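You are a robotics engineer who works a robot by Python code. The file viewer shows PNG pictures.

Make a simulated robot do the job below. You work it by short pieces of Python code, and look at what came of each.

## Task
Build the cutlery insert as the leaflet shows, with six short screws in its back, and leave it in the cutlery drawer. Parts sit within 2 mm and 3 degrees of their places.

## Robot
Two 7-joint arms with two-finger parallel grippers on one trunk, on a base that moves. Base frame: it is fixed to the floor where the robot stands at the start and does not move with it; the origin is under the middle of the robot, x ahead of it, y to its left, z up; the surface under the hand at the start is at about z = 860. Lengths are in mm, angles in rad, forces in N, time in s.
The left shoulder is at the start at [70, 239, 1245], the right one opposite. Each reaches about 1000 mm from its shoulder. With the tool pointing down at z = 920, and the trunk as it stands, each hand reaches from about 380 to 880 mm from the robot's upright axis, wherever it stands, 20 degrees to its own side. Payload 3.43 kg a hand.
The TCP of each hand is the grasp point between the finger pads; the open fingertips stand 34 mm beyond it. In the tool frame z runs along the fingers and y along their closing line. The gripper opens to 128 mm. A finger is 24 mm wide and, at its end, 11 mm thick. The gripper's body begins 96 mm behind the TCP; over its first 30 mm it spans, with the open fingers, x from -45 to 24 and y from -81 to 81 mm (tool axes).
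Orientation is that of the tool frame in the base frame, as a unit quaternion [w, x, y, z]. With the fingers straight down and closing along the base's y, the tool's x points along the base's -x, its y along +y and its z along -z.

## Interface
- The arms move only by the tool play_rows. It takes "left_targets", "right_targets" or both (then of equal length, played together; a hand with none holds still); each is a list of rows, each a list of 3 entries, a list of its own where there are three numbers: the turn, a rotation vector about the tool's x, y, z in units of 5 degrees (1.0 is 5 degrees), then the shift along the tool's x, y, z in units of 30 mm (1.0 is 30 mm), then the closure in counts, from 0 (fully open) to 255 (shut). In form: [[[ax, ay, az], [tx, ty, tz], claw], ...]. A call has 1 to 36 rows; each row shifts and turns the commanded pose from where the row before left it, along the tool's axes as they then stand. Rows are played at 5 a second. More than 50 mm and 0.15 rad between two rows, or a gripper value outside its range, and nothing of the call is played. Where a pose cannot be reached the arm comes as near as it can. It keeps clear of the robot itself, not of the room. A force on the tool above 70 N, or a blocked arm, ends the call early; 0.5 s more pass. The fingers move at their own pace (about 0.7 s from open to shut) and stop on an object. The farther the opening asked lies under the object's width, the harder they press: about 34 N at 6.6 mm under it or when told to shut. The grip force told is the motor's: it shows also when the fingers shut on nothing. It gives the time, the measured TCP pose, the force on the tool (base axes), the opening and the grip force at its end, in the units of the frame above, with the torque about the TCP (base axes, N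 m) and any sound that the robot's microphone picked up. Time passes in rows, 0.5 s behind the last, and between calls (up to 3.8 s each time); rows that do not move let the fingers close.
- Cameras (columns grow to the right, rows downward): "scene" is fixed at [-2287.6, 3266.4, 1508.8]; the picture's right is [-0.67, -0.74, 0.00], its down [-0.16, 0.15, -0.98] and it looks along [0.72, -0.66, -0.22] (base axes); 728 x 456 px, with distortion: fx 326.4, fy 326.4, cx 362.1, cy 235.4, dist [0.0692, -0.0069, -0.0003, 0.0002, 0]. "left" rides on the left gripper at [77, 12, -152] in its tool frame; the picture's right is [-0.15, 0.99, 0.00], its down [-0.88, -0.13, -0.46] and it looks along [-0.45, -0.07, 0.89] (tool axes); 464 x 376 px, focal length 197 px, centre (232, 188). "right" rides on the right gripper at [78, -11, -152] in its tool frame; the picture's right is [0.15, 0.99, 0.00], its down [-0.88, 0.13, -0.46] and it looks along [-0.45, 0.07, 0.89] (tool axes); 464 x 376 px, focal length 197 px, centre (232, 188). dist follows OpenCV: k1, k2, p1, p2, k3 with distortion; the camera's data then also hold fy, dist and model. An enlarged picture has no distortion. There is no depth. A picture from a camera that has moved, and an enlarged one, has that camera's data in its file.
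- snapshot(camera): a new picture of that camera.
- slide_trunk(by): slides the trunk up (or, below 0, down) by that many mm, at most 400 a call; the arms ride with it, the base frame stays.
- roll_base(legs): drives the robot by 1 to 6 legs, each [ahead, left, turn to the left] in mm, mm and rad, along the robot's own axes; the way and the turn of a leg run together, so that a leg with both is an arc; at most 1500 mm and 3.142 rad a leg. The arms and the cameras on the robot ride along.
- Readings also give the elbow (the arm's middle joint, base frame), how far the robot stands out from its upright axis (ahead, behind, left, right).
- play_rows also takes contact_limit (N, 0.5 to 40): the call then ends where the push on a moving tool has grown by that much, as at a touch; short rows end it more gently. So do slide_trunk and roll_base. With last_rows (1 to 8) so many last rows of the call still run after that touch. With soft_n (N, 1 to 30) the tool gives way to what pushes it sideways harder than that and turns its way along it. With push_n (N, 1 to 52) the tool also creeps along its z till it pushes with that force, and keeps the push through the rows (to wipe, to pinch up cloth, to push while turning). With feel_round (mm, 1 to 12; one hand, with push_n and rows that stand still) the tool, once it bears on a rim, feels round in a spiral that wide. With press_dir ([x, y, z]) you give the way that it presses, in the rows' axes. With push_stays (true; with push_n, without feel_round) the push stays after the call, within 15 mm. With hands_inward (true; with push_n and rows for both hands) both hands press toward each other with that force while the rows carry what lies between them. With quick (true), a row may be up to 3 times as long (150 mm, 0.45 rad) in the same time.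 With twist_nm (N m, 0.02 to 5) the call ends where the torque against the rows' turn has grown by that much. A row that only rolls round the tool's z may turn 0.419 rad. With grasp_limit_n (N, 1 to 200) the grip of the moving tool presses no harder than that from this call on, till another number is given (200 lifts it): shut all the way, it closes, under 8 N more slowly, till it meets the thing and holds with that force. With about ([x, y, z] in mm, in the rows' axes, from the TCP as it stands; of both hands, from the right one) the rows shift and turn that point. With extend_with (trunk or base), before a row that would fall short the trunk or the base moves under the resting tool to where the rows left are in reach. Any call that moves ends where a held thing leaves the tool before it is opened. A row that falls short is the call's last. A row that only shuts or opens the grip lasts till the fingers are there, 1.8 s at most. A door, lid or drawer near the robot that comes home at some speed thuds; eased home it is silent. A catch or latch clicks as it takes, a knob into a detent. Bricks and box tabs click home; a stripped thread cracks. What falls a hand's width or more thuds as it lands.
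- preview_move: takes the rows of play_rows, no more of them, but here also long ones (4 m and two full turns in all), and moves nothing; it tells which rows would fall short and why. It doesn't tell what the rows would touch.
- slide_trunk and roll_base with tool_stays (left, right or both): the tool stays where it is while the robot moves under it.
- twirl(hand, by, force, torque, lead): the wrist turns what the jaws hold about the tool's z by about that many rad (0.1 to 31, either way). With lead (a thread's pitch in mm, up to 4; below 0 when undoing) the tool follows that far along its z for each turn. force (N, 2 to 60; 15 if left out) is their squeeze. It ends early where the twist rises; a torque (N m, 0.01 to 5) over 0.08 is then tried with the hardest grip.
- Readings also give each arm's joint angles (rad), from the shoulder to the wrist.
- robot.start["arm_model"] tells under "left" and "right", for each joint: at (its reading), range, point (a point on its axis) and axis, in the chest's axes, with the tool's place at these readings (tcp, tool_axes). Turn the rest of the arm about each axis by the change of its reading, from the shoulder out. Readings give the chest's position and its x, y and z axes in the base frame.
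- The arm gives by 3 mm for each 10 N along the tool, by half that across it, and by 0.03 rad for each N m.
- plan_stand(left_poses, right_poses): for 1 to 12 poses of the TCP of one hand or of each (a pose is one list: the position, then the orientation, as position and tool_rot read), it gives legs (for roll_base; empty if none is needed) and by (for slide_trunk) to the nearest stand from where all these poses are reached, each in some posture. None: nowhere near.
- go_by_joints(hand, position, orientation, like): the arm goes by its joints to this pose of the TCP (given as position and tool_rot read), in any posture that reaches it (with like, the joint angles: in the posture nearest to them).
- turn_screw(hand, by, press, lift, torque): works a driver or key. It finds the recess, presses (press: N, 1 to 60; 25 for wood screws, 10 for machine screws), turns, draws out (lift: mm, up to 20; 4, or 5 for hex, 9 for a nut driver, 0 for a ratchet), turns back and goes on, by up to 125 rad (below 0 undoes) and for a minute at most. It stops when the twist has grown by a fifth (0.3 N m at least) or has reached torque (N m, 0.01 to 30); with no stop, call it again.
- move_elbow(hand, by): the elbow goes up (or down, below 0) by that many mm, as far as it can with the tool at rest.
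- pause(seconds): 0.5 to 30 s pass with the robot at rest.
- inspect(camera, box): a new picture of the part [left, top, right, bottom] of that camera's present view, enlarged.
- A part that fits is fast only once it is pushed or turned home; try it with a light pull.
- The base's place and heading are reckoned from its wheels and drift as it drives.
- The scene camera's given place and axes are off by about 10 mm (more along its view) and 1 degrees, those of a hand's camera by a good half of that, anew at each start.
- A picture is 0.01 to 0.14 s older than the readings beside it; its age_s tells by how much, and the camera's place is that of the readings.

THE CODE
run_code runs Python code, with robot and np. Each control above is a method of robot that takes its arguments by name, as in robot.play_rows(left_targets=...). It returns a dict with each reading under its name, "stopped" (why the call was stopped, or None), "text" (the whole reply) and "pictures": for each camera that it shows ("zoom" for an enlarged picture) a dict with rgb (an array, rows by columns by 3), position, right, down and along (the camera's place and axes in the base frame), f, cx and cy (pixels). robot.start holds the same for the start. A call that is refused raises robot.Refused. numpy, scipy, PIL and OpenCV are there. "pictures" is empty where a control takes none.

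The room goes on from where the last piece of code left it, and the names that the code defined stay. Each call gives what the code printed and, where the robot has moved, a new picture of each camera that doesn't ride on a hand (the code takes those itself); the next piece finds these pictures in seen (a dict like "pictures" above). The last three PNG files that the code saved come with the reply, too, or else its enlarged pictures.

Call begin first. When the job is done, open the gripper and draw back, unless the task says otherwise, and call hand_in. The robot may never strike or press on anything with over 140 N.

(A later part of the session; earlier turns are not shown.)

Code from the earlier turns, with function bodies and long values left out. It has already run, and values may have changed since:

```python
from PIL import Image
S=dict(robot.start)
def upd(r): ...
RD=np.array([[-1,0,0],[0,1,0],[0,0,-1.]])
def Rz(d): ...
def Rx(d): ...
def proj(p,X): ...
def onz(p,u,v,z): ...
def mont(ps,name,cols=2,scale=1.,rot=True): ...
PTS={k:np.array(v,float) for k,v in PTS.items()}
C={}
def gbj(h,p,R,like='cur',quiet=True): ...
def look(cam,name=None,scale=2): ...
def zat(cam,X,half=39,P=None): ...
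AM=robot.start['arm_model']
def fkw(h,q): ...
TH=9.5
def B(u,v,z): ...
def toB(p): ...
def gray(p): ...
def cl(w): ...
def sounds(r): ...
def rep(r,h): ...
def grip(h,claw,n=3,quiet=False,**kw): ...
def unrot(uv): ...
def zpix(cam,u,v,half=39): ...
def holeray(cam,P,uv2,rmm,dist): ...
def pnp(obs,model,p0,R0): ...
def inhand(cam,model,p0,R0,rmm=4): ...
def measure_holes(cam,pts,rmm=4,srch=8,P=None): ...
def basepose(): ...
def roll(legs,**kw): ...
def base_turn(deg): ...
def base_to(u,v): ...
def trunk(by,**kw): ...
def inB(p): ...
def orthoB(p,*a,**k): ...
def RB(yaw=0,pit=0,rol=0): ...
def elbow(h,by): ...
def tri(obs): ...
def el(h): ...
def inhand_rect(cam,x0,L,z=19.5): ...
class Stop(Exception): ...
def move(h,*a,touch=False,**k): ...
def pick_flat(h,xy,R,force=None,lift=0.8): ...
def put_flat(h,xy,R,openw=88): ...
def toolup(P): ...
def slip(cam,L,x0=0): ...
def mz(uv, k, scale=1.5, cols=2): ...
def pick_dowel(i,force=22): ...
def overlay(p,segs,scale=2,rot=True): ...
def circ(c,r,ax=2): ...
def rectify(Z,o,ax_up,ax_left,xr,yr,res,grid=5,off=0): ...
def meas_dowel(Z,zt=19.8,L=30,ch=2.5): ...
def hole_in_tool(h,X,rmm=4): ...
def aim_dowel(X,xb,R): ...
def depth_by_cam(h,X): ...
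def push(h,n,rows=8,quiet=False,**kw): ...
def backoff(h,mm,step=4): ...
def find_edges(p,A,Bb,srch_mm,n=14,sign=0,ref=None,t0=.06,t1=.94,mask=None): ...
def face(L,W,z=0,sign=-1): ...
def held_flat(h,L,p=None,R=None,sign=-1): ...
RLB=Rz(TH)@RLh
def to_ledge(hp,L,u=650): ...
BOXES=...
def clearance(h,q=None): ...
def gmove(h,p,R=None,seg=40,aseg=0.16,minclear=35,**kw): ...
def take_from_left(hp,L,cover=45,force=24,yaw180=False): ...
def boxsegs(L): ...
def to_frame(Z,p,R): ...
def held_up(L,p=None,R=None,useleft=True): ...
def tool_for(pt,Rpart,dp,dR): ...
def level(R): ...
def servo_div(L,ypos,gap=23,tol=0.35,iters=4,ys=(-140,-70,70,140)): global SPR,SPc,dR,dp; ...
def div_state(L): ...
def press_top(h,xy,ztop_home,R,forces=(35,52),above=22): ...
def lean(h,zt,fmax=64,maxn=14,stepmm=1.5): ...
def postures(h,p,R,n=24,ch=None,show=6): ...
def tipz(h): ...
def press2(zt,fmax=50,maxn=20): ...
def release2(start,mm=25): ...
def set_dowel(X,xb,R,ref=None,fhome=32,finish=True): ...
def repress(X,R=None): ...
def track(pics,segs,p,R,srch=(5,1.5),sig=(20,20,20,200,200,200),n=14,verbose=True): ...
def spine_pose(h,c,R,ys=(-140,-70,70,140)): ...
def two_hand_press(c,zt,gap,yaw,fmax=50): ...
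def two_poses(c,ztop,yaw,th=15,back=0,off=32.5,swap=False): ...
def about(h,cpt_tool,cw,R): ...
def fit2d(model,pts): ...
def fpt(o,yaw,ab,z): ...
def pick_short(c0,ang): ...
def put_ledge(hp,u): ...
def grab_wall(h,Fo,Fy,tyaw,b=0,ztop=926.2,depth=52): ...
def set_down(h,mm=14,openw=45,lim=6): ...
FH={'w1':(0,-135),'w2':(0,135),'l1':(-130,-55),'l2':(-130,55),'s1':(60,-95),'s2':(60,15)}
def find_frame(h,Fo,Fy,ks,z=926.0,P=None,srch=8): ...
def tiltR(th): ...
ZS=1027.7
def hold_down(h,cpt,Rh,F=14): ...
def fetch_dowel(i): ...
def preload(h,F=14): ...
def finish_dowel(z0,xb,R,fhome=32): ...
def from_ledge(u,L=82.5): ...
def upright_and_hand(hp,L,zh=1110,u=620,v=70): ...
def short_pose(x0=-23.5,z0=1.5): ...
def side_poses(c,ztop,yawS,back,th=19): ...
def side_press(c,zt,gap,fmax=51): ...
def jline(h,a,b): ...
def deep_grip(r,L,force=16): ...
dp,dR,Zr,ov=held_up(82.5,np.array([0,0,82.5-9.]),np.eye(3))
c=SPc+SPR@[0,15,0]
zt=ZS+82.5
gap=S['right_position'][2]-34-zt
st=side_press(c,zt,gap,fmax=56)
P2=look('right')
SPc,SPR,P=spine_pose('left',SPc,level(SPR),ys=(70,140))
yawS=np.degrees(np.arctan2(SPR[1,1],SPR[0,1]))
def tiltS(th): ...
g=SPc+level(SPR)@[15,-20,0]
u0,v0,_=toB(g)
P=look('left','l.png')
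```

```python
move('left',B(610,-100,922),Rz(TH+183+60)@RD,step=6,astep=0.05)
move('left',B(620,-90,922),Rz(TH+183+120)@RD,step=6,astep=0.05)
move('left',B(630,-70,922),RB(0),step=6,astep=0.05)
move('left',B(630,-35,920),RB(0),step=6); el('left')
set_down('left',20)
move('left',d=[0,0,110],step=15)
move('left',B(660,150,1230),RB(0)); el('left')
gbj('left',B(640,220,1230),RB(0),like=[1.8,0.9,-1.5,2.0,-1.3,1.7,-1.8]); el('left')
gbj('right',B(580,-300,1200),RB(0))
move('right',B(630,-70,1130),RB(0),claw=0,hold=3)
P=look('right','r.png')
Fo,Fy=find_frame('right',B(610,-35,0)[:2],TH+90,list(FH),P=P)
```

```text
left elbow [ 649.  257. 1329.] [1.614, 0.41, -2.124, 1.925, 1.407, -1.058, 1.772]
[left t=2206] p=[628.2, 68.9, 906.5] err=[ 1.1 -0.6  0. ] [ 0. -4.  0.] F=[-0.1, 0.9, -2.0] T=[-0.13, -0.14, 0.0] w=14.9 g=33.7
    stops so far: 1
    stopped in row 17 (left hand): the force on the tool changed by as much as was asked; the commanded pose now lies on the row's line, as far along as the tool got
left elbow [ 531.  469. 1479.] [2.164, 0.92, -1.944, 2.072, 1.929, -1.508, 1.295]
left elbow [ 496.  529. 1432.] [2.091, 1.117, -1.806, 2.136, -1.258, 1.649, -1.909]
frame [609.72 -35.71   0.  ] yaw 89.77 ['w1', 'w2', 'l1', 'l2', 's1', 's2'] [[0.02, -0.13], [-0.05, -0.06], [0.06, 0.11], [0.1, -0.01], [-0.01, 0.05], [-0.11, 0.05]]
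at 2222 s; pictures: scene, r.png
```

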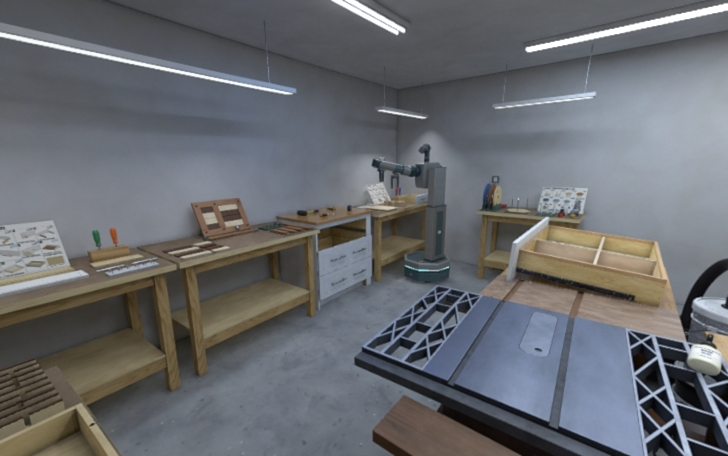

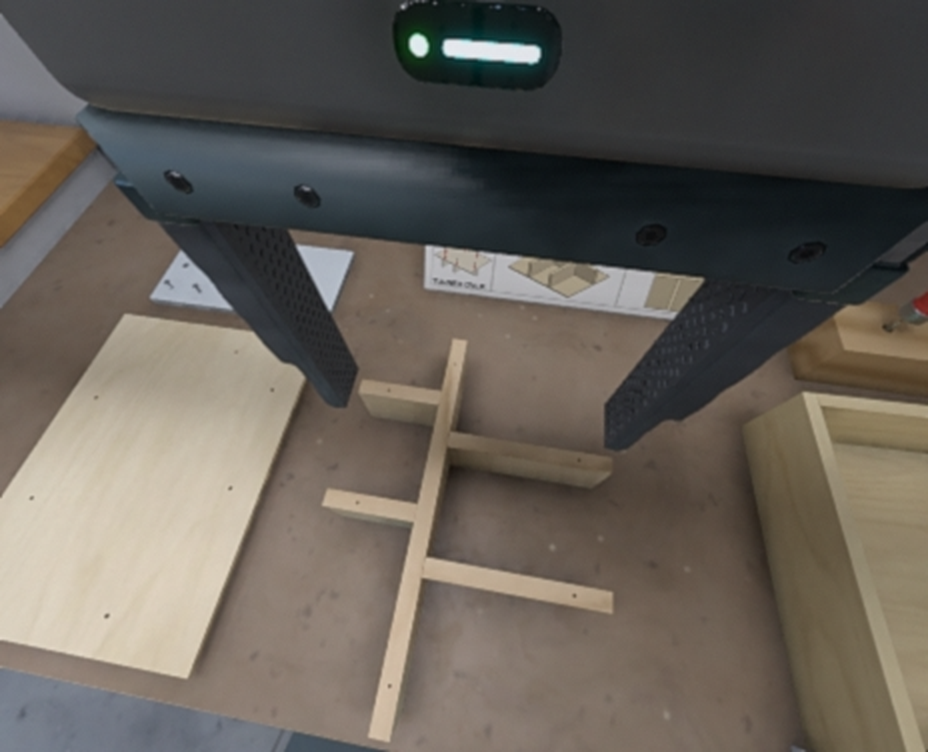

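```python
import inspect as _i
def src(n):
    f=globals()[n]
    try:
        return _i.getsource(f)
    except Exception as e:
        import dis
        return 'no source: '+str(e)
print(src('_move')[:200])
print({k:S[k] for k in ['t','left_position','left_tool_rot','right_position','right_tool_rot','left_joint angles','right_joint angles','left_elbow','right_elbow','robot x, y, heading','chest position','trunk travel left (down, up)','stands out']})
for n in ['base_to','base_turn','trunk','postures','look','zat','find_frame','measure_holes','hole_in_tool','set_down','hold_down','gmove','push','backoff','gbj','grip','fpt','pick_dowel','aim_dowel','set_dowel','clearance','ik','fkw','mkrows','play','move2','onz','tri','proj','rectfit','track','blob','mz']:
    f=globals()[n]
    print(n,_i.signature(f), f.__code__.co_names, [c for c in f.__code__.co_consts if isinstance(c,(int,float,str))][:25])
print(BOXES)
print(PTS)
```

```text
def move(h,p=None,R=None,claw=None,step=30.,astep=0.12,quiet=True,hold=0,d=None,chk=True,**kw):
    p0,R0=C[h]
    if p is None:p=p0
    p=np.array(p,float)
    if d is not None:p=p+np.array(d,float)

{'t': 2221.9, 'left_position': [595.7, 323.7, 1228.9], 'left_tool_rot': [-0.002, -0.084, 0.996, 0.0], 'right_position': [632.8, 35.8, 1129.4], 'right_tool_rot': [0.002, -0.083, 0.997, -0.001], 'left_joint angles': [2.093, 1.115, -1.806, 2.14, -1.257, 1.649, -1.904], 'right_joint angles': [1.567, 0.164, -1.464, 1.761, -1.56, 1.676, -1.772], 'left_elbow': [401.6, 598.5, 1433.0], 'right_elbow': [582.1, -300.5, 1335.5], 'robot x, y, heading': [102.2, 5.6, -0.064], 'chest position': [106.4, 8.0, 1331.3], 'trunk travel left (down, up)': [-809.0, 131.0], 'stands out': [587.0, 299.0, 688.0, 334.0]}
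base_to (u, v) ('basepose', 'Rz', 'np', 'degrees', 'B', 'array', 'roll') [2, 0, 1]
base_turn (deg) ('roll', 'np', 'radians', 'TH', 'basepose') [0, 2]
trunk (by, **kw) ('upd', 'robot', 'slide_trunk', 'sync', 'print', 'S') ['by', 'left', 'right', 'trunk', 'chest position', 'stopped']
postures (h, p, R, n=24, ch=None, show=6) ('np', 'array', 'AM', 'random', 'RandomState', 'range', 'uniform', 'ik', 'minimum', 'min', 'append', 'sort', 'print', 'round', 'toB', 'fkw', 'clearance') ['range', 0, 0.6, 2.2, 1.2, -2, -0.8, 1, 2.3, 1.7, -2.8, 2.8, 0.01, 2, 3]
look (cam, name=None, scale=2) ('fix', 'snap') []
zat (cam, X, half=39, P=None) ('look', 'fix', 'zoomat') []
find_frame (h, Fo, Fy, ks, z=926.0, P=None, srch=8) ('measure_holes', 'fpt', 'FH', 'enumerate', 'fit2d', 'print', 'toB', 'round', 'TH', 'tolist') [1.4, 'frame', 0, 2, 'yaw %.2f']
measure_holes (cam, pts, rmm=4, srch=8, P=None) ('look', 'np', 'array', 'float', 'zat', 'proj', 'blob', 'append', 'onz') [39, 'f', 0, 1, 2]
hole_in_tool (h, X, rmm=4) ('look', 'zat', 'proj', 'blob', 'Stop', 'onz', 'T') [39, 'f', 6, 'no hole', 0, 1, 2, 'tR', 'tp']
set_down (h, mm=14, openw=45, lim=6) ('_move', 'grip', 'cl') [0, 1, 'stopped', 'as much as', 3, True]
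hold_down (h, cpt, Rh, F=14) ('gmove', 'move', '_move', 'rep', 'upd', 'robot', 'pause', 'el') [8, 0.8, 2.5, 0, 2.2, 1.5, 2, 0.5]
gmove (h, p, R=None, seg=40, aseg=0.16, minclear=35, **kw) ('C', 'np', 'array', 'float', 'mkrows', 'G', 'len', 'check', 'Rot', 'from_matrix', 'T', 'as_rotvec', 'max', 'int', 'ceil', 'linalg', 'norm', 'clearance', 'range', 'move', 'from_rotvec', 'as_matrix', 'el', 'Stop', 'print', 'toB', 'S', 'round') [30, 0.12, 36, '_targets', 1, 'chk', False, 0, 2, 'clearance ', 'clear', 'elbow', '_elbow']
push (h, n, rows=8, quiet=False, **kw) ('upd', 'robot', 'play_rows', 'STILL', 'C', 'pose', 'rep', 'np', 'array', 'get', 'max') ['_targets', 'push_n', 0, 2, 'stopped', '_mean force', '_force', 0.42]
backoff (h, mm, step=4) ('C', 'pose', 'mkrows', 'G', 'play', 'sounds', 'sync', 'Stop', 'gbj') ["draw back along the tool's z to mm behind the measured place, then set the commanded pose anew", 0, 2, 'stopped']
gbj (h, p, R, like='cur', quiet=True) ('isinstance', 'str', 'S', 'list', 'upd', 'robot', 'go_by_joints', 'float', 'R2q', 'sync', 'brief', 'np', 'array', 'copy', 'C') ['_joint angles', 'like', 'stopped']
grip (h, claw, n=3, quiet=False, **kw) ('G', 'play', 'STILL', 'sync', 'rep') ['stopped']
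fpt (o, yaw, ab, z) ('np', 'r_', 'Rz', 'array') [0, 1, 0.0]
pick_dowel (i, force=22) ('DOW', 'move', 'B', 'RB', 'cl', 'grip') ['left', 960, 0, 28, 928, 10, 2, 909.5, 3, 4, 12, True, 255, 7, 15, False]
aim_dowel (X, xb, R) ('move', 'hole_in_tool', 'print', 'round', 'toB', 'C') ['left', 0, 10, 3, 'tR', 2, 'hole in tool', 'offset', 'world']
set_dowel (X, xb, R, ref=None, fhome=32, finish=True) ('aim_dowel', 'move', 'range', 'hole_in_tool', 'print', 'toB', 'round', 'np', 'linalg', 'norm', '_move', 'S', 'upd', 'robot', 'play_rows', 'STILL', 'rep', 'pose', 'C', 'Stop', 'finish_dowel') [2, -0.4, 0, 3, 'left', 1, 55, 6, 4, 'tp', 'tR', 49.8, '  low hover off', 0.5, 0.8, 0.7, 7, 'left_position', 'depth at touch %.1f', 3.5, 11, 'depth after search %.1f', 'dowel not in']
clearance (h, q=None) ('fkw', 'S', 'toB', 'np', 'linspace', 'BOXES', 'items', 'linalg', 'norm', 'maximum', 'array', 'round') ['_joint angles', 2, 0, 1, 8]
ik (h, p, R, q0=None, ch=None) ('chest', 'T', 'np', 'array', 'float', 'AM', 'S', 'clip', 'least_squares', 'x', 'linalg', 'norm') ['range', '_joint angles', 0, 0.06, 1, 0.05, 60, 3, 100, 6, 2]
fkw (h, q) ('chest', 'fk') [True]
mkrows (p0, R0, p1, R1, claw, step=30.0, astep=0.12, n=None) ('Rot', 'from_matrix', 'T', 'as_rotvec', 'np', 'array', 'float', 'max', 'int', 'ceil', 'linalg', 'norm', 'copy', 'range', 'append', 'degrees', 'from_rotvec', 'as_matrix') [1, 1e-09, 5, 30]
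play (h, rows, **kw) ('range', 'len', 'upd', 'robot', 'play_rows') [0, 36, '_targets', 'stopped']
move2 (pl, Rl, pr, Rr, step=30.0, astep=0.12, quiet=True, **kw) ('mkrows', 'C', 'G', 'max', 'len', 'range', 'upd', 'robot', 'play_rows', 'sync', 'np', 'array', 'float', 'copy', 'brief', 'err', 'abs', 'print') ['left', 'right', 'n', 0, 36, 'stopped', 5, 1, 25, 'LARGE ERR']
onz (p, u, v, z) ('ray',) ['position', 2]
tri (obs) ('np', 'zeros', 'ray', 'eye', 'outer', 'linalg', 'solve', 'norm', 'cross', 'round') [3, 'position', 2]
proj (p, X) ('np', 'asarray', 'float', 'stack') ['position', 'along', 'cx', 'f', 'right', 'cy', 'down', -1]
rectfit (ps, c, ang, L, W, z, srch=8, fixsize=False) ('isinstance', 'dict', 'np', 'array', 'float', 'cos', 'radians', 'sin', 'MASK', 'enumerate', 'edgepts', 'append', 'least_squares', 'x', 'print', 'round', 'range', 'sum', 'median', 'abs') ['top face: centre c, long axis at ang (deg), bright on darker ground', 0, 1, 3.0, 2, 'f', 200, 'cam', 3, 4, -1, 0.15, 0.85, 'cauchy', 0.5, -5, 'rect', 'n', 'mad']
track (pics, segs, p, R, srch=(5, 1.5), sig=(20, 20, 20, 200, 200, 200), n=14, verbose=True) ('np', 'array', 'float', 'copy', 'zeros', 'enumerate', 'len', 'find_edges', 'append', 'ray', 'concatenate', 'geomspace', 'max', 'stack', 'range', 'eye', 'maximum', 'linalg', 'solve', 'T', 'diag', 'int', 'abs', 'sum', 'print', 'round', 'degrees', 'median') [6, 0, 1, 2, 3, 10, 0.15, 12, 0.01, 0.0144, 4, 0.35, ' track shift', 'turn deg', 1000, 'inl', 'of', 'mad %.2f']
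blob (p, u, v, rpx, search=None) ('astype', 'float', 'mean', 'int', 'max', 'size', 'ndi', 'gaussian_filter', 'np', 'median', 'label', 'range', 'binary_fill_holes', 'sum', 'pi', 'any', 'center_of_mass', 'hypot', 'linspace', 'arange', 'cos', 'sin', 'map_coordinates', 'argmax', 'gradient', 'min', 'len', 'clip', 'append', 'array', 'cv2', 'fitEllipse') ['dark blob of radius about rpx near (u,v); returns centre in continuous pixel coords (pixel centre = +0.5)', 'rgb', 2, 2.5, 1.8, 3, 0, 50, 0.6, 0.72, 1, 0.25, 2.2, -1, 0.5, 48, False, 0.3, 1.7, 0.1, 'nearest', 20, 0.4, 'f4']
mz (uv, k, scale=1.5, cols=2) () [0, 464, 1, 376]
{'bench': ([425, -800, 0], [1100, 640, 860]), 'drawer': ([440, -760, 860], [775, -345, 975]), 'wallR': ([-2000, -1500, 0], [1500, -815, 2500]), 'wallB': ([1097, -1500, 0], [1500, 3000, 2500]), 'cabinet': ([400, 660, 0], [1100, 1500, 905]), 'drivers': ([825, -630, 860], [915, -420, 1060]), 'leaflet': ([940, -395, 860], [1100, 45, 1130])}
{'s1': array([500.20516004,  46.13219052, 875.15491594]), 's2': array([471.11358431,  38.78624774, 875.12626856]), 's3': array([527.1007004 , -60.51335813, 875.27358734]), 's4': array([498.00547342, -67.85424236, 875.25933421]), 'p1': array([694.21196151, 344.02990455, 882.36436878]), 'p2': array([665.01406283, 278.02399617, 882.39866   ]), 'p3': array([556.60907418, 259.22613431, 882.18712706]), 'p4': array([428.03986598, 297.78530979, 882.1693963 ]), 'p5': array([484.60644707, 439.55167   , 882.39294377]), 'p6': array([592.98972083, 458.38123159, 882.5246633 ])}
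at 2222 s; pictures: none, as the robot has not moved
```

```python
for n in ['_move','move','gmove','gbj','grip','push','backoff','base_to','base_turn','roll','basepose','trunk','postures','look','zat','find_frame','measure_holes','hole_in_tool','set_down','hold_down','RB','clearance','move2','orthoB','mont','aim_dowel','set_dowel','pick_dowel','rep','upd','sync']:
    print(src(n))
Pl=look('left','l.png');Pr=look('right','r.png');Ps=look('scene','s.png')
```

```text
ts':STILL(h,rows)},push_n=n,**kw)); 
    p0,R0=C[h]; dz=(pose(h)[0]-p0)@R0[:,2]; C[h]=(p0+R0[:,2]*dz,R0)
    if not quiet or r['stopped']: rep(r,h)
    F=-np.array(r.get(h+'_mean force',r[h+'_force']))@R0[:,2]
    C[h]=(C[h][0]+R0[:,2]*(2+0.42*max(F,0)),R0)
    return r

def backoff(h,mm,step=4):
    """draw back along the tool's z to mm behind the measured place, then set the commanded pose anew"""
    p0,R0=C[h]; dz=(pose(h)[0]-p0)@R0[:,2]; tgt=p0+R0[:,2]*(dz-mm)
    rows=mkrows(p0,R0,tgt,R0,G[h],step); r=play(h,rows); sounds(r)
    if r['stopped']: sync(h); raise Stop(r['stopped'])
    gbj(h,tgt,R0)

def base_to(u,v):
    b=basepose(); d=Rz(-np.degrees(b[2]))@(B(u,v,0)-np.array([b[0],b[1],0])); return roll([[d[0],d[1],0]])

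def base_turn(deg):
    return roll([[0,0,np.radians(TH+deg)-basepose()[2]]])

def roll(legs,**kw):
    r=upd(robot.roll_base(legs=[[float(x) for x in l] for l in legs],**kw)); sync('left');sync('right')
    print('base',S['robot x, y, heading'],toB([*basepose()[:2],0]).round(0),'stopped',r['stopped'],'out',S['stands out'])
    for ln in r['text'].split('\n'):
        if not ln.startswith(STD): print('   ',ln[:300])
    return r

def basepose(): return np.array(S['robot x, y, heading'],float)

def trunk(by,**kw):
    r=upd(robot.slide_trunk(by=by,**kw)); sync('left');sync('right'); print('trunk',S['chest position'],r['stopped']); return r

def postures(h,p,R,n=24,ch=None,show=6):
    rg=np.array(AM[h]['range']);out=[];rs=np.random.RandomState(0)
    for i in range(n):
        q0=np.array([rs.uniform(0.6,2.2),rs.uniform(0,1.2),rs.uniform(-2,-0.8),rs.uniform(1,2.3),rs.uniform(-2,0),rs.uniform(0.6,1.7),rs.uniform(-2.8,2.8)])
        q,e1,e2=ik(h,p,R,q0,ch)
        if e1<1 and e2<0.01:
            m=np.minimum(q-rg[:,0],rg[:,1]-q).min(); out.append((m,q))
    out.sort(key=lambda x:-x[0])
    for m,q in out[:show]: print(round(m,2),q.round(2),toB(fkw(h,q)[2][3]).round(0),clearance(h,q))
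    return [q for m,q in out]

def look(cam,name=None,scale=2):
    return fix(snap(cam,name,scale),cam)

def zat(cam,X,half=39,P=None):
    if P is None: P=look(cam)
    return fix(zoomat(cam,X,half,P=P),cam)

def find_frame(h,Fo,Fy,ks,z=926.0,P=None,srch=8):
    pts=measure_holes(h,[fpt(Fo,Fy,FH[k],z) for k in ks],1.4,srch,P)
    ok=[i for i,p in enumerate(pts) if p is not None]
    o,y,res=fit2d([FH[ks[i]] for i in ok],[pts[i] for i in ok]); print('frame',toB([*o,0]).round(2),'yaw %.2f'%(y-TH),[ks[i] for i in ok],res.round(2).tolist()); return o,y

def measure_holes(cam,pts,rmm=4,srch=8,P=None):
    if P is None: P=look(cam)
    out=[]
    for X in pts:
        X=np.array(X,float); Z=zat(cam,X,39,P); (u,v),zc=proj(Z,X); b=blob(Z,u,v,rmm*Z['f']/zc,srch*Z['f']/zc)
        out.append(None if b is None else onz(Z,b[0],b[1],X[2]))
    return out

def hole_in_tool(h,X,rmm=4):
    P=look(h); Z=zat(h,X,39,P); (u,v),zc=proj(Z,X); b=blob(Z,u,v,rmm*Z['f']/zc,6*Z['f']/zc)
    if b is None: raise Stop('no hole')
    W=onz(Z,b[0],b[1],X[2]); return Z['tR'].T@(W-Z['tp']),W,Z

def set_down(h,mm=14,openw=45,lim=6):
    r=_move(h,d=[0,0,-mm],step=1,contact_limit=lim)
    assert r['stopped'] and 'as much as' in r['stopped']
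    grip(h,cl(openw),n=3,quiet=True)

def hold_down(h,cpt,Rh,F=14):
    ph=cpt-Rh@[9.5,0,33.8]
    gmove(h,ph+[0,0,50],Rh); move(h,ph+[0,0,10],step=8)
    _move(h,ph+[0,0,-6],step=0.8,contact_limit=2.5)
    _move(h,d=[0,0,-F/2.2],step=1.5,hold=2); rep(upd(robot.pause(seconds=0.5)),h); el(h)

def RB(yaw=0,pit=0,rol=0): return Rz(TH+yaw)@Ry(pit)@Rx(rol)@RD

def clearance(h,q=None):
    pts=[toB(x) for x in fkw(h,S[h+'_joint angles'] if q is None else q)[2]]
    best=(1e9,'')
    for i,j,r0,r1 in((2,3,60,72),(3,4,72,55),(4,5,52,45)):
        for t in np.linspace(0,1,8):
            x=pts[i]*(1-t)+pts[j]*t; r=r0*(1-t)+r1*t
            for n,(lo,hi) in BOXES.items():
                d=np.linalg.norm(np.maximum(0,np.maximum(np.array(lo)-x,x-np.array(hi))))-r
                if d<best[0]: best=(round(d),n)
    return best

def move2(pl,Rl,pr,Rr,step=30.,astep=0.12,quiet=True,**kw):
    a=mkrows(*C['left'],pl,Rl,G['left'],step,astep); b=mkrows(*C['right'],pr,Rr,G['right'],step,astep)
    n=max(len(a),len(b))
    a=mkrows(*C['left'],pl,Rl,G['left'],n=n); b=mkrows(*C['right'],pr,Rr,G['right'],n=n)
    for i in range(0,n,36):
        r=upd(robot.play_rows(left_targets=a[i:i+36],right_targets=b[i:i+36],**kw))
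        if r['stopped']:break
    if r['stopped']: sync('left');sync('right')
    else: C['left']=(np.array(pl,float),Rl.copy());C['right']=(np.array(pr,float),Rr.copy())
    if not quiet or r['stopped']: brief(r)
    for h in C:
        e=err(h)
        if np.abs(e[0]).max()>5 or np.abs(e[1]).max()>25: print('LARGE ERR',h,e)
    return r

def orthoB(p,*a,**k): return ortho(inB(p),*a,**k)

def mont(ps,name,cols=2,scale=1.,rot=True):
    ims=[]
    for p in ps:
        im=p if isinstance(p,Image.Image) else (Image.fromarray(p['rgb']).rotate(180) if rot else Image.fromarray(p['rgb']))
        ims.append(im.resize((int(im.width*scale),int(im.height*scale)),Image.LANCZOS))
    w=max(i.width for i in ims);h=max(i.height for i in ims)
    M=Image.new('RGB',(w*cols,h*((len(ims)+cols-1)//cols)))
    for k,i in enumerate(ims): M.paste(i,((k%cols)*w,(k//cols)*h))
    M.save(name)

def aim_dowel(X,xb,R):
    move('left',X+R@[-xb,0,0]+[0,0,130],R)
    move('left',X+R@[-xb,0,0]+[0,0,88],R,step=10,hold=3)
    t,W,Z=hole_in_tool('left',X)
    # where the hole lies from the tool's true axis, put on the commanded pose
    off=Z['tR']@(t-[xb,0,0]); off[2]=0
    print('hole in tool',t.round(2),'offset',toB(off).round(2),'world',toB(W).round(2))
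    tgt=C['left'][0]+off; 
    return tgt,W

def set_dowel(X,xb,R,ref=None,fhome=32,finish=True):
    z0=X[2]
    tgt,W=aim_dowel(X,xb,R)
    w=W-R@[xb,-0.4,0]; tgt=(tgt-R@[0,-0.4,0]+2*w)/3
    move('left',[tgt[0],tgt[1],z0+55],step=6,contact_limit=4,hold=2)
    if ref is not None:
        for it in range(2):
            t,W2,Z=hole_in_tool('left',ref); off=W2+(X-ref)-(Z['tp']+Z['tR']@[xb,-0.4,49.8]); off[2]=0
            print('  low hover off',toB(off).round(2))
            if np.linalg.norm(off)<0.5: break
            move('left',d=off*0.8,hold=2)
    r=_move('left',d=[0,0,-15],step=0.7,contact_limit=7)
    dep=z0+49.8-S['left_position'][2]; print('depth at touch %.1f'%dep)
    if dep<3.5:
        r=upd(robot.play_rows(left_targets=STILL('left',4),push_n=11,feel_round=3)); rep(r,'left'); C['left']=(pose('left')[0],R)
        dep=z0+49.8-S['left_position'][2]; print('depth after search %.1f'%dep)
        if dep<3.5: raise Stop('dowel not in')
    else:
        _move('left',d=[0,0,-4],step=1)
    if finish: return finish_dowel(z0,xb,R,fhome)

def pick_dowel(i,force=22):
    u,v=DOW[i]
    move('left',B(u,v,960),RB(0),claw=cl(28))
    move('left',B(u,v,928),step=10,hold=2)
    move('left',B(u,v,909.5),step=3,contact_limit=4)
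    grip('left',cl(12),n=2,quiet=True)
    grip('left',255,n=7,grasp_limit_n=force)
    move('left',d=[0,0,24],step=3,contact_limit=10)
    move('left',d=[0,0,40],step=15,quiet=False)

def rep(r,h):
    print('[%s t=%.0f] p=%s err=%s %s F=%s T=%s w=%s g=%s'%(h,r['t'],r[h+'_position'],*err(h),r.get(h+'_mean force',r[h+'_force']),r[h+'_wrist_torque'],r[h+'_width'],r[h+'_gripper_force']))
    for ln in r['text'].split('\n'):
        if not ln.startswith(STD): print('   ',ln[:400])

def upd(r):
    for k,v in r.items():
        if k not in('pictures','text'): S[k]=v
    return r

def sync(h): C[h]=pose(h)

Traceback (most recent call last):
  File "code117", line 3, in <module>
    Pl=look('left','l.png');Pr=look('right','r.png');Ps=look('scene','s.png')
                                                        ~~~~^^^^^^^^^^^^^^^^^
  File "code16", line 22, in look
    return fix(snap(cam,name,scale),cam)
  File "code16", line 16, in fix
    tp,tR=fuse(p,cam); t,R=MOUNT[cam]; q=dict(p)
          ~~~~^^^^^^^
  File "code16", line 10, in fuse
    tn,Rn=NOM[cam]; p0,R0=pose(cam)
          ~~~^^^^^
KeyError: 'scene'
at 2222 s; pictures: l.png, r.png, s.png
```

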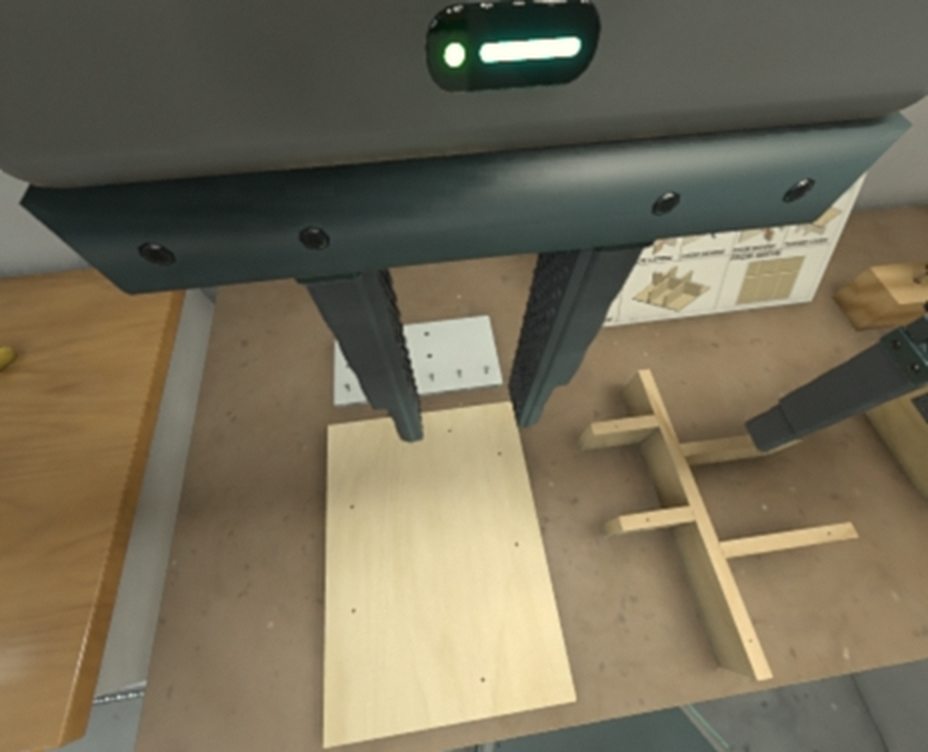

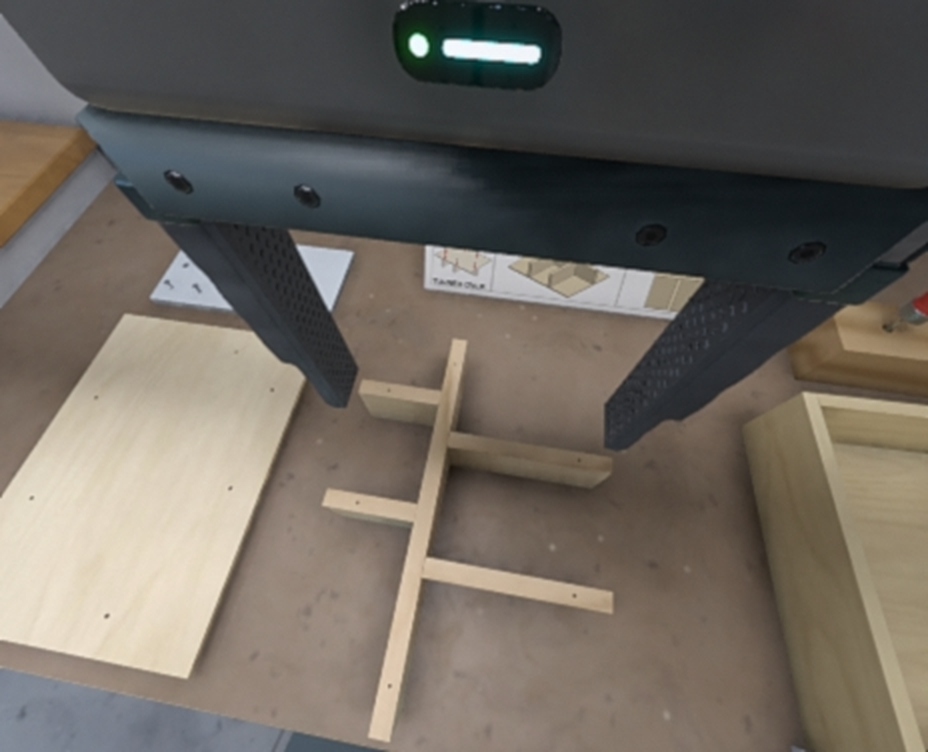

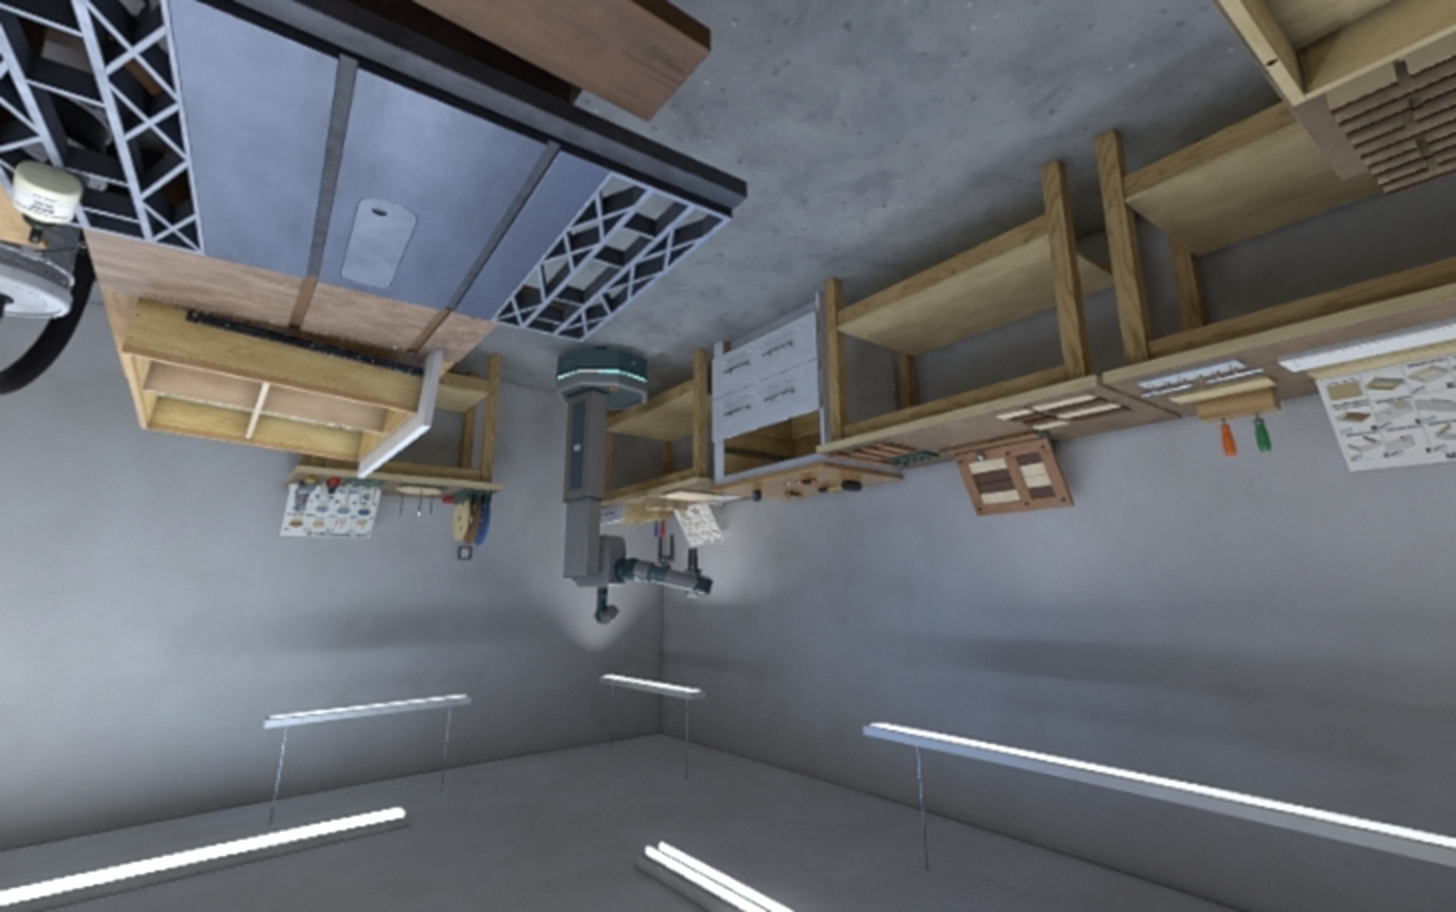

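```python
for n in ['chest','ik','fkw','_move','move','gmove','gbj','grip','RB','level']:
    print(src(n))
print(np.array(AM['left']['range']).round(2).tolist())
print(RD)
```

```text
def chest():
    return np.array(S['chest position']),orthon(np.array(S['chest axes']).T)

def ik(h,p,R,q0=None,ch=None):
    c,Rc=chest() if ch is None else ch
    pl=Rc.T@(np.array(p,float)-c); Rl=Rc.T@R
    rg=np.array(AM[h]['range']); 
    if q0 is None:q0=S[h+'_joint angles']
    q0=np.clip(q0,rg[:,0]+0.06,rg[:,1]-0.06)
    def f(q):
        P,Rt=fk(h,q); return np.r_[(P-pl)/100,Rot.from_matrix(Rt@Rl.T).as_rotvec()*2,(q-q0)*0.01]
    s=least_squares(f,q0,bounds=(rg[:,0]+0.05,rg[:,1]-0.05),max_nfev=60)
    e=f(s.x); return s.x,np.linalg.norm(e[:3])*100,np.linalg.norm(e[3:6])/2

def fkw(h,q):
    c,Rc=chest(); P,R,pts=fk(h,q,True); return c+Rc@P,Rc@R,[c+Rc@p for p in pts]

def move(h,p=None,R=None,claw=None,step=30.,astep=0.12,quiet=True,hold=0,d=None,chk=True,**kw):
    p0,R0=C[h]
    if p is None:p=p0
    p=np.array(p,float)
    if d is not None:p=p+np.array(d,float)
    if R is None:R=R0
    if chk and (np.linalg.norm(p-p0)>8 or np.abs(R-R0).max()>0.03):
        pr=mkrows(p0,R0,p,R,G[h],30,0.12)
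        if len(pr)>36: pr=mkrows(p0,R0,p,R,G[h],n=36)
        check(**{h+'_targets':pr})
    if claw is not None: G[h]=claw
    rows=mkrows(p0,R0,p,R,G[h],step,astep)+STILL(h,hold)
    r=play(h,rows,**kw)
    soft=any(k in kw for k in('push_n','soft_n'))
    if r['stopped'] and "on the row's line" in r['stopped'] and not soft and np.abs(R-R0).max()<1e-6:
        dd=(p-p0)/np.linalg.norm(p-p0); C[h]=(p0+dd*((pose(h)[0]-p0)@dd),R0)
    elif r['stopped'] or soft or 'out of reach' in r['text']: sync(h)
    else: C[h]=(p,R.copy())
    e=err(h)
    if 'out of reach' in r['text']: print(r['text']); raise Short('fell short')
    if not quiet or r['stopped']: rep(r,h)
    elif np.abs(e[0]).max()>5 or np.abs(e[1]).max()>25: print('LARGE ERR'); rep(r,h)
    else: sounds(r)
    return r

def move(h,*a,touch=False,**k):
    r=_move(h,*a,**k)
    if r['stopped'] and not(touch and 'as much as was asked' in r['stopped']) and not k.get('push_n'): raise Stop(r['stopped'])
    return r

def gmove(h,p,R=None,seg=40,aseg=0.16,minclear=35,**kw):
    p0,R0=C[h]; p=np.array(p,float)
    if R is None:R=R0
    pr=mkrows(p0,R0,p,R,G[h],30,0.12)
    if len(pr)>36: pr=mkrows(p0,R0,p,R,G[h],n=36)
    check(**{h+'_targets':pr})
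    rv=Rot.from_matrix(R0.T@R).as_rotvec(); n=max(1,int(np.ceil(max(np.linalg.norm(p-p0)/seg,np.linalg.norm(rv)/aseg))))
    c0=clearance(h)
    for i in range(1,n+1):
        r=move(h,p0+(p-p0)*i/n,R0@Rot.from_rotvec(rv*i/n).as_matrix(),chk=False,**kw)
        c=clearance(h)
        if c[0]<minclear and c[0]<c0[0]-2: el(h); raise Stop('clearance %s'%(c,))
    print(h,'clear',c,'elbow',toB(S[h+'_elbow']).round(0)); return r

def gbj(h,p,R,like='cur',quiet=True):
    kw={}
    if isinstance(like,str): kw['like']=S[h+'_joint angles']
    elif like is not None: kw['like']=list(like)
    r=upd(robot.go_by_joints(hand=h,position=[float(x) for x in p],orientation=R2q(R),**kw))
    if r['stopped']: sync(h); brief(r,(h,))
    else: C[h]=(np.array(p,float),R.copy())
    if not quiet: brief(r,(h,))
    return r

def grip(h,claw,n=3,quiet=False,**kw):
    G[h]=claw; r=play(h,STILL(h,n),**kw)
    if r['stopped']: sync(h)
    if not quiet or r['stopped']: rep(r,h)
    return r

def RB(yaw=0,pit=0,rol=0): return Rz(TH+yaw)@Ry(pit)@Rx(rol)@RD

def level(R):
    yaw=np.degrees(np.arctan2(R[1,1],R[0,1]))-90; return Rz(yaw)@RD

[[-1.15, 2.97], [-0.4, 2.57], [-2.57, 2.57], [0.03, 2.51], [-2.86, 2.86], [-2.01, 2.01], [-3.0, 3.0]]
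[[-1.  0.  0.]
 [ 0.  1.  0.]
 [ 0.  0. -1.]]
at 2222 s; pictures: none, as the robot has not moved
```

```python
def RH(s,pit=0,yaw=0): return RB(yaw,-90+pit)@Rz(s)
def CH(u,v,z,hd=0): return (B(u,v,0)+Rz(TH+hd)@[5,0,0]+[0,0,z],Rz(TH+hd))
for (u0,v0,z0) in [(-100,-60,1245),(-200,-60,1245),(-200,-60,1100),(-200,-160,1200)]:
    print('==== base',u0,v0,z0)
    for nm,p,R in [('pick+',B(440,260,879),RH(90)),('pick-',B(440,260,879),RH(-90)),('place+',B(480,-70,929),RH(90)),('place-',B(480,-70,929),RH(-90))]:
        print(nm); postures('left',p,R,n=10,ch=CH(u0,v0,z0),show=2)
```

```text
==== base -100 -60 1245
pick+
0.41 [ 0.03  0.95 -0.86  2.11 -1.12 -0.96  0.26] [ 326.  526. 1061.] (59, 'bench')
0.41 [ 0.52  1.06 -1.51  2.11 -1.07 -1.28  0.44] [ 421.  529. 1124.] (59, 'bench')
pick-
0.39 [-0.32  0.39 -0.08  2.11 -0.72 -0.3   2.61] [165. 384. 944.] (48, 'bench')
0.37 [-0.31  0.05  0.2   2.11 -2.49  0.29 -2.1 ] [134. 258. 914.] (43, 'bench')
place+
0.56 [ 0.27  0.17 -1.05  1.96 -1.07 -1.18 -0.39] [361. 223. 925.] (19, 'bench')
0.56 [ 0.25  0.16 -1.02  1.96 -1.08 -1.15 -0.41] [351. 219. 921.] (24, 'bench')
place-
0.4 [ 0.09  0.04 -0.82  1.96 -1.13 -0.93  2.61] [280. 186. 906.] (53, 'bench')
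0.31 [ 0.2   0.12 -0.96  1.96 -1.1  -1.09  2.7 ] [329. 211. 915.] (32, 'bench')
==== base -200 -60 1245
pick+
0.61 [ 0.03  0.66 -0.48  1.9  -0.94 -0.58 -0.04] [318. 443. 984.] (46, 'bench')
0.61 [ 0.2   0.82 -0.8   1.9  -0.99 -0.79  0.19] [ 372.  481. 1034.] (58, 'bench')
pick-
0.3 [-0.06  0.45 -0.22  1.9  -0.72 -0.37  2.7 ] [273. 382. 942.] (26, 'bench')
0.27 [-0.07  0.06  0.17  1.9  -2.59  0.31 -2.03] [234. 238. 903.] (11, 'bench')
place+
0.63 [ 0.72  0.26 -1.38  1.73 -0.8  -1.37 -0.06] [ 518.  220. 1019.] (86, 'bench')
0.56 [ 0.46  0.16 -1.02  1.73 -0.95 -1.11 -0.29] [431. 200. 956.] (24, 'bench')
place-
0.29 [ 0.32  0.05 -0.81  1.73 -1.02 -0.92  2.71] [374. 170. 931.] (13, 'bench')
0.21 [ 0.4   0.12 -0.94  1.73 -0.98 -1.04  2.8 ] [409. 190. 945.] (14, 'bench')
==== base -200 -60 1100
pick+
0.3 [ 0.58  1.06 -1.06  2.21 -0.61 -1.05  0.05] [ 443.  526. 1143.] (201, 'cabinet')
0.3 [ 0.63  1.07 -1.13  2.21 -0.62 -1.07  0.09] [ 449.  527. 1152.] (203, 'bench')
pick-
0.13 [ 0.11 -0.05  0.3   2.21 -2.73  0.8  -1.95] [295. 179. 909.] (41, 'bench')
0.11 [ 0.94  1.1  -1.52  2.21 -0.64 -1.18 -2.89] [ 481.  526. 1202.] (203, 'bench')
place+
0.53 [ 0.78  0.21 -1.16  1.98 -0.63 -1.46 -0.42] [ 539.  199. 1040.] (108, 'bench')
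0.42 [ 0.49  0.01 -0.8   1.98 -0.74 -1.18 -0.77] [436. 142. 964.] (32, 'bench')
place-
0.49 [ 0.57  0.09 -0.9   1.98 -0.72 -1.27  2.48] [469. 164. 982.] (50, 'bench')
0.44 [ 0.65  0.14 -0.99  1.98 -0.69 -1.34  2.57] [ 496.  179. 1001.] (69, 'bench')
==== base -200 -160 1200
pick+
0.59 [ 0.26  1.09 -0.85  1.92 -0.97 -0.77  0.43] [ 382.  551. 1126.] (103, 'bench')
0.59 [ 0.81  1.18 -1.59  1.92 -0.96 -1.01  0.66] [ 446.  551. 1198.] (103, 'bench')
pick-
0.56 [-0.01  0.16  0.37  1.92 -2.29  0.5  -2.2 ] [266. 279. 910.] (23, 'bench')
0.55 [ 0.91  1.18 -1.72  1.92 -0.95 -1.05 -2.45] [ 456.  548. 1209.] (103, 'bench')
place+
0.55 [ 0.48  0.38 -0.96  1.96 -0.77 -1.12 -0.36] [452. 292. 978.] (46, 'bench')
0.55 [ 0.45  0.36 -0.92  1.96 -0.77 -1.09 -0.39] [443. 287. 971.] (39, 'bench')
place-
0.39 [ 0.35  0.27 -0.76  1.96 -0.78 -0.97  2.61] [404. 261. 945.] (16, 'bench')
0.18 [ 0.51  0.4  -1.    1.96 -0.76 -1.15  2.82] [462. 297. 986.] (54, 'bench')
at 2222 s; pictures: none, as the robot has not moved
```

```python
Z=robot.inspect(camera='scene',box=[400,170,600,300])['pictures']['zoom']
Image.fromarray(Z['rgb']).resize((Z['rgb'].shape[1]*2,Z['rgb'].shape[0]*2),Image.LANCZOS).save('z.png'); print(Z['rgb'].shape,Z['f'],Z['cx'],Z['cy'])
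```

```text
(453, 728, 3) 1142.5 -105.3 228.0
at 2222 s; pictures: z.png
```

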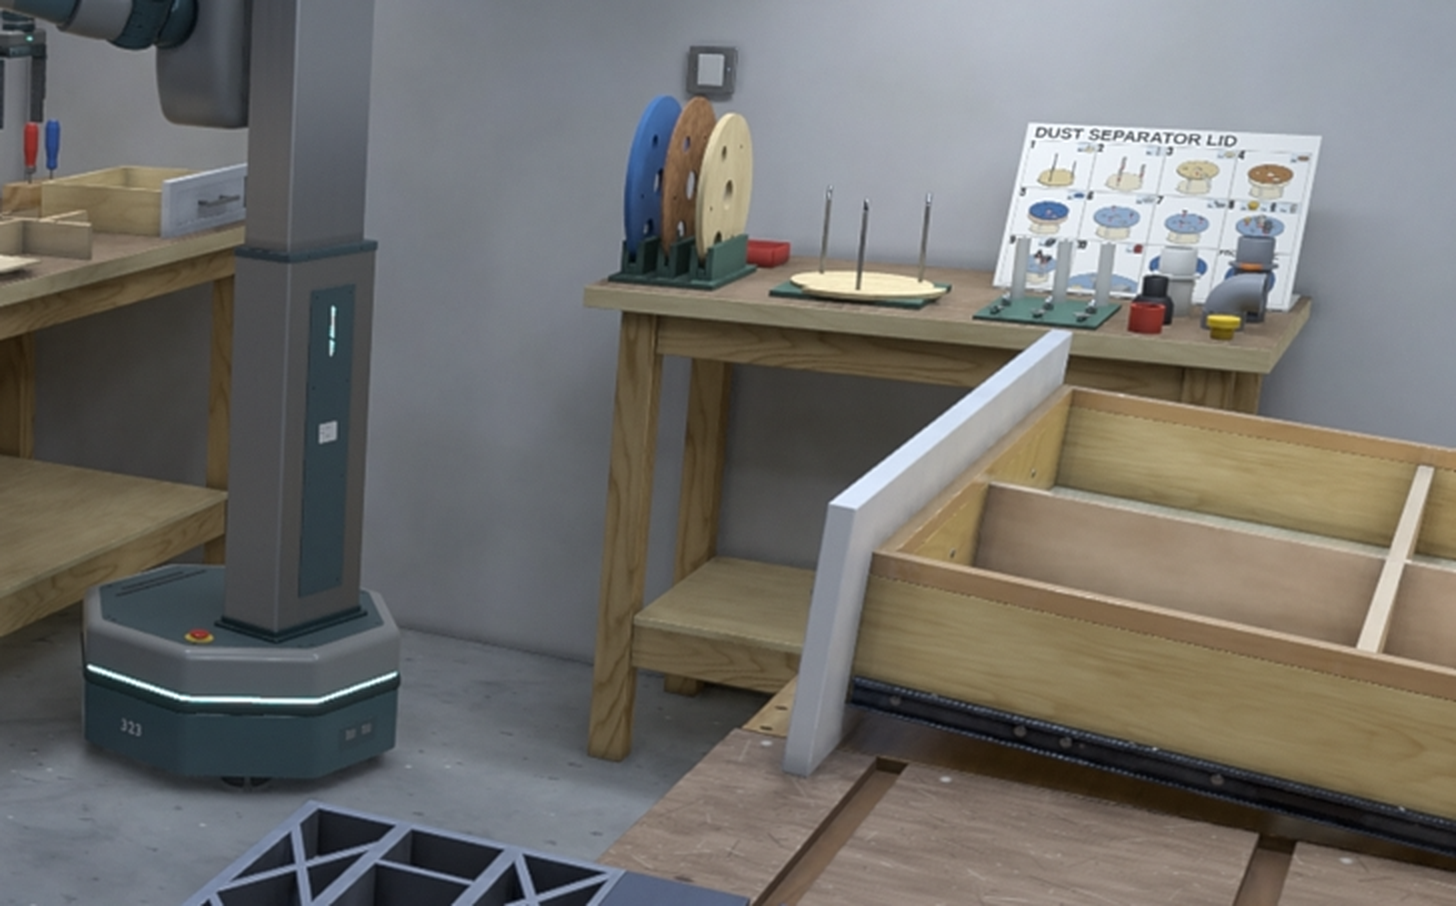

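```python
Zs={k:(np.array(v,float) if k in('position','right','down','along') else v) for k,v in Z.items()}
for nm,px,z in [('leg',(607,757),0),('backleg',(680,695),0),('wall1',(402,630),0),('wall2',(588,662),0),('caster',(245,786),0),('base L',(85,745),30),('base R',(395,750),30),('estop',(199,636),300)]:
    print(nm,toB(onz(Zs,px[0]/2,px[1]/2,z)).round(0))
for z in (800,860,900): print('corner',z,toB(onz(Zs,585/2,288/2,z)).round(0))
print(np.array(proj(Zs,B(102,-11,0))[0])*2, np.array(proj(Zs,B(445,-35,926))[0])*2, np.array(proj(Zs,B(862,-487,1056))[0])*2)
```

```text
leg [-408. -590.    0.]
backleg [ -401. -1050.     0.]
wall1 [  235. -1129.     0.]
wall2 [ -175. -1153.     0.]
caster [ 62. -28.   0.]
base L [364.  35.  30.]
base R [-108. -300.   30.]
estop [118.  69. 300.]
corner 800 [  -98. -1179.   800.]
corner 860 [-235. -775.  860.]
corner 900 [-327. -505.  900.]
[221.20301241 783.72854159] [ 80.779808   265.53371879] [ 22.43868567 163.51056527]
at 2222 s; pictures: none, as the robot has not moved
```

```python
for nm,px,z in [('leg',(607,757),0),('backleg',(680,695),0),('wall1',(402,630),0),('wall2',(588,662),0),('caster',(245,786),0),('corner',(585,288),860),('corner2',(1268,350),860)]:
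    print(nm,toB(onz(Zs,(px[0]-14)/2,(px[1]+38)/2,z)).round(0))
```

```text
leg [-455. -376.    0.]
backleg [-453. -797.    0.]
wall1 [ 146. -849.    0.]
wall2 [-241. -884.    0.]
caster [ -4. 155.   0.]
corner [-372. -316.  860.]
corner2 [-1374.  -383.   860.]
at 2222 s; pictures: none, as the robot has not moved
```

```python
BOXES['bench2']=([-1400,-815,0],[-370,-316,1200])
for (u0,v0,z0,hd) in [(-150,-40,1150,0),(-150,-40,1150,-15),(-150,-40,1050,0)]:
    print('==== base',u0,v0,z0,hd)
    for nm,p,R in [('pre+',B(380,260,879),RH(90)),('pre-',B(380,260,879),RH(-90)),('place+',B(490,-70,929),RH(90)),('place-',B(490,-70,929),RH(-90))]:
        print(nm); postures('left',p,R,n=10,ch=CH(u0,v0,z0,hd),show=3)
```

```text
==== base -150 -40 1150 0
pre+
0.14 [ 0.22  1.05 -0.99  2.37 -0.89 -1.16  0.07] [ 370.  542. 1105.] (154, 'bench')
0.14 [ 0.67  1.12 -1.55  2.37 -0.91 -1.37  0.24] [ 438.  540. 1162.] (154, 'bench')
0.14 [ 0.35  1.09 -1.16  2.37 -0.9  -1.23  0.13] [ 393.  544. 1124.] (154, 'bench')
pre-
0.14 [-0.2  -0.17  0.34  2.37 -2.54  0.69 -2.16] [156. 161. 910.] (104, 'bench')
0.14 [-0.18  0.76 -0.4   2.37 -0.75 -0.81  2.83] [ 262.  492. 1011.] (118, 'bench')
0.12 [-0.25 -0.01  0.22  2.37 -2.74  0.59 -1.87] [151. 226. 908.] (104, 'bench')
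place+
0.54 [ 0.62  0.16 -1.16  1.97 -0.8  -1.42 -0.43] [485. 189. 992.] (60, 'bench')
0.33 [ 0.29 -0.07 -0.77  1.97 -0.91 -1.04 -0.78] [352. 125. 930.] (29, 'bench')
0.32 [ 0.59  0.15 -1.13  1.97  2.33  1.39  2.68] [476. 186. 985.] (53, 'bench')
place-
0.46 [ 0.46  0.07 -0.97  1.97 -0.86 -1.25  2.55] [424. 166. 954.] (22, 'bench')
0.39 [ 0.35 -0.02 -0.84  1.97 -0.9  -1.11  2.43] [378. 141. 936.] (18, 'bench')
==== base -150 -40 1150 -15
pre+
0.06 [ 0.44  1.36 -1.54  2.46 -1.04 -1.6   0.42] [ 367.  598. 1221.] (158, 'bench')
0.06 [ 0.51  1.36 -1.63  2.46 -1.04 -1.62  0.43] [ 372.  597. 1224.] (158, 'bench')
0.05 [-0.63  0.68  0.04  2.46  2.27  0.76  2.95] [ 117.  509. 1044.] (158, 'bench')
pre-
0.06 [-0.31 -0.2   0.67  2.46 -2.38  0.65 -2.18] [106. 167. 920.] (143, 'bench')
0.06 [-0.39 -0.09  0.56  2.46 -2.56  0.55 -1.94] [ 84. 220. 925.] (147, 'bench')
0.06 [ 0.67  1.35 -1.81  2.46 -1.04 -1.65 -2.69] [ 384.  594. 1230.] (158, 'bench')
place+
0.36 [ 0.21  0.09 -0.6   2.15 -0.93 -1.15 -0.78] [340. 201. 918.] (30, 'bench')
0.36 [ 0.5   0.37 -1.    2.15 -0.85 -1.53 -0.46] [460. 286. 981.] (49, 'bench')
0.29 [ 0.54  0.39 -1.05  2.15  2.31  1.57  2.71] [472. 291. 991.] (59, 'bench')
place-
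0.36 [ 0.27  0.16 -0.69  2.15 -0.92 -1.24  2.44] [368. 226. 927.] (16, 'bench')
0.36 [ 0.35  0.25 -0.8   2.15 -0.9  -1.35  2.53] [402. 252. 943.] (15, 'bench')
==== base -150 -40 1050 0
pre+
pre-
place+
0.4 [ 0.7   0.07 -1.03  2.1   2.46  1.52  2.46] [ 506.  147. 1014.] (82, 'bench')
0.36 [ 0.86  0.15 -1.2   2.1  -0.6  -1.65 -0.5 ] [ 555.  169. 1062.] (130, 'bench')
0.05 [ 2.11 -0.27 -2.52  2.1  -2.63  1.74 -1.94] [ 548.   -3. 1517.] (274, 'drawer')
place-
0.42 [ 0.65  0.05 -0.98  2.1  -0.7  -1.48  2.41] [ 490.  139. 1002.] (70, 'bench')
0.38 [ 0.57 -0.02 -0.88  2.1  -0.73 -1.39  2.31] [456. 120. 981.] (49, 'bench')
0.09 [ 1.97 -0.11 -2.37  2.1  -2.77  1.85  0.97] [ 596.   50. 1475.] (274, 'drawer')
at 2222 s; pictures: none, as the robot has not moved
```

```python
gmove('right',B(600,-150,1230),RB(0))
base_to(-150,-50); base_turn(8)
for h in C: print(h,toB(C[h][0]).round(0),toB(S[h+'_elbow']).round(0))
Pl=look('left');Pr=look('right');mont([Pl,Pr],'m.png',2,1.5)
```

```text
right clear (278, 'wallR') elbow [ 482. -467. 1413.]
base [-135.0, -79.7, -0.051] [-146.  -56.    0.] stopped None out [577.0, 299.0, 689.0, 421.0]
    stops so far: 1
base [-135.6, -78.6, 0.308] [-147.  -55.    0.] stopped None out [577.0, 299.0, 687.0, 424.0]
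    stops so far: 1
right [ 372.   -7. 1229.] [ 374. -345. 1413.]
left [ 273.  354. 1229.] [  28.  588. 1430.]
at 2230 s; pictures: scene, m.png
```

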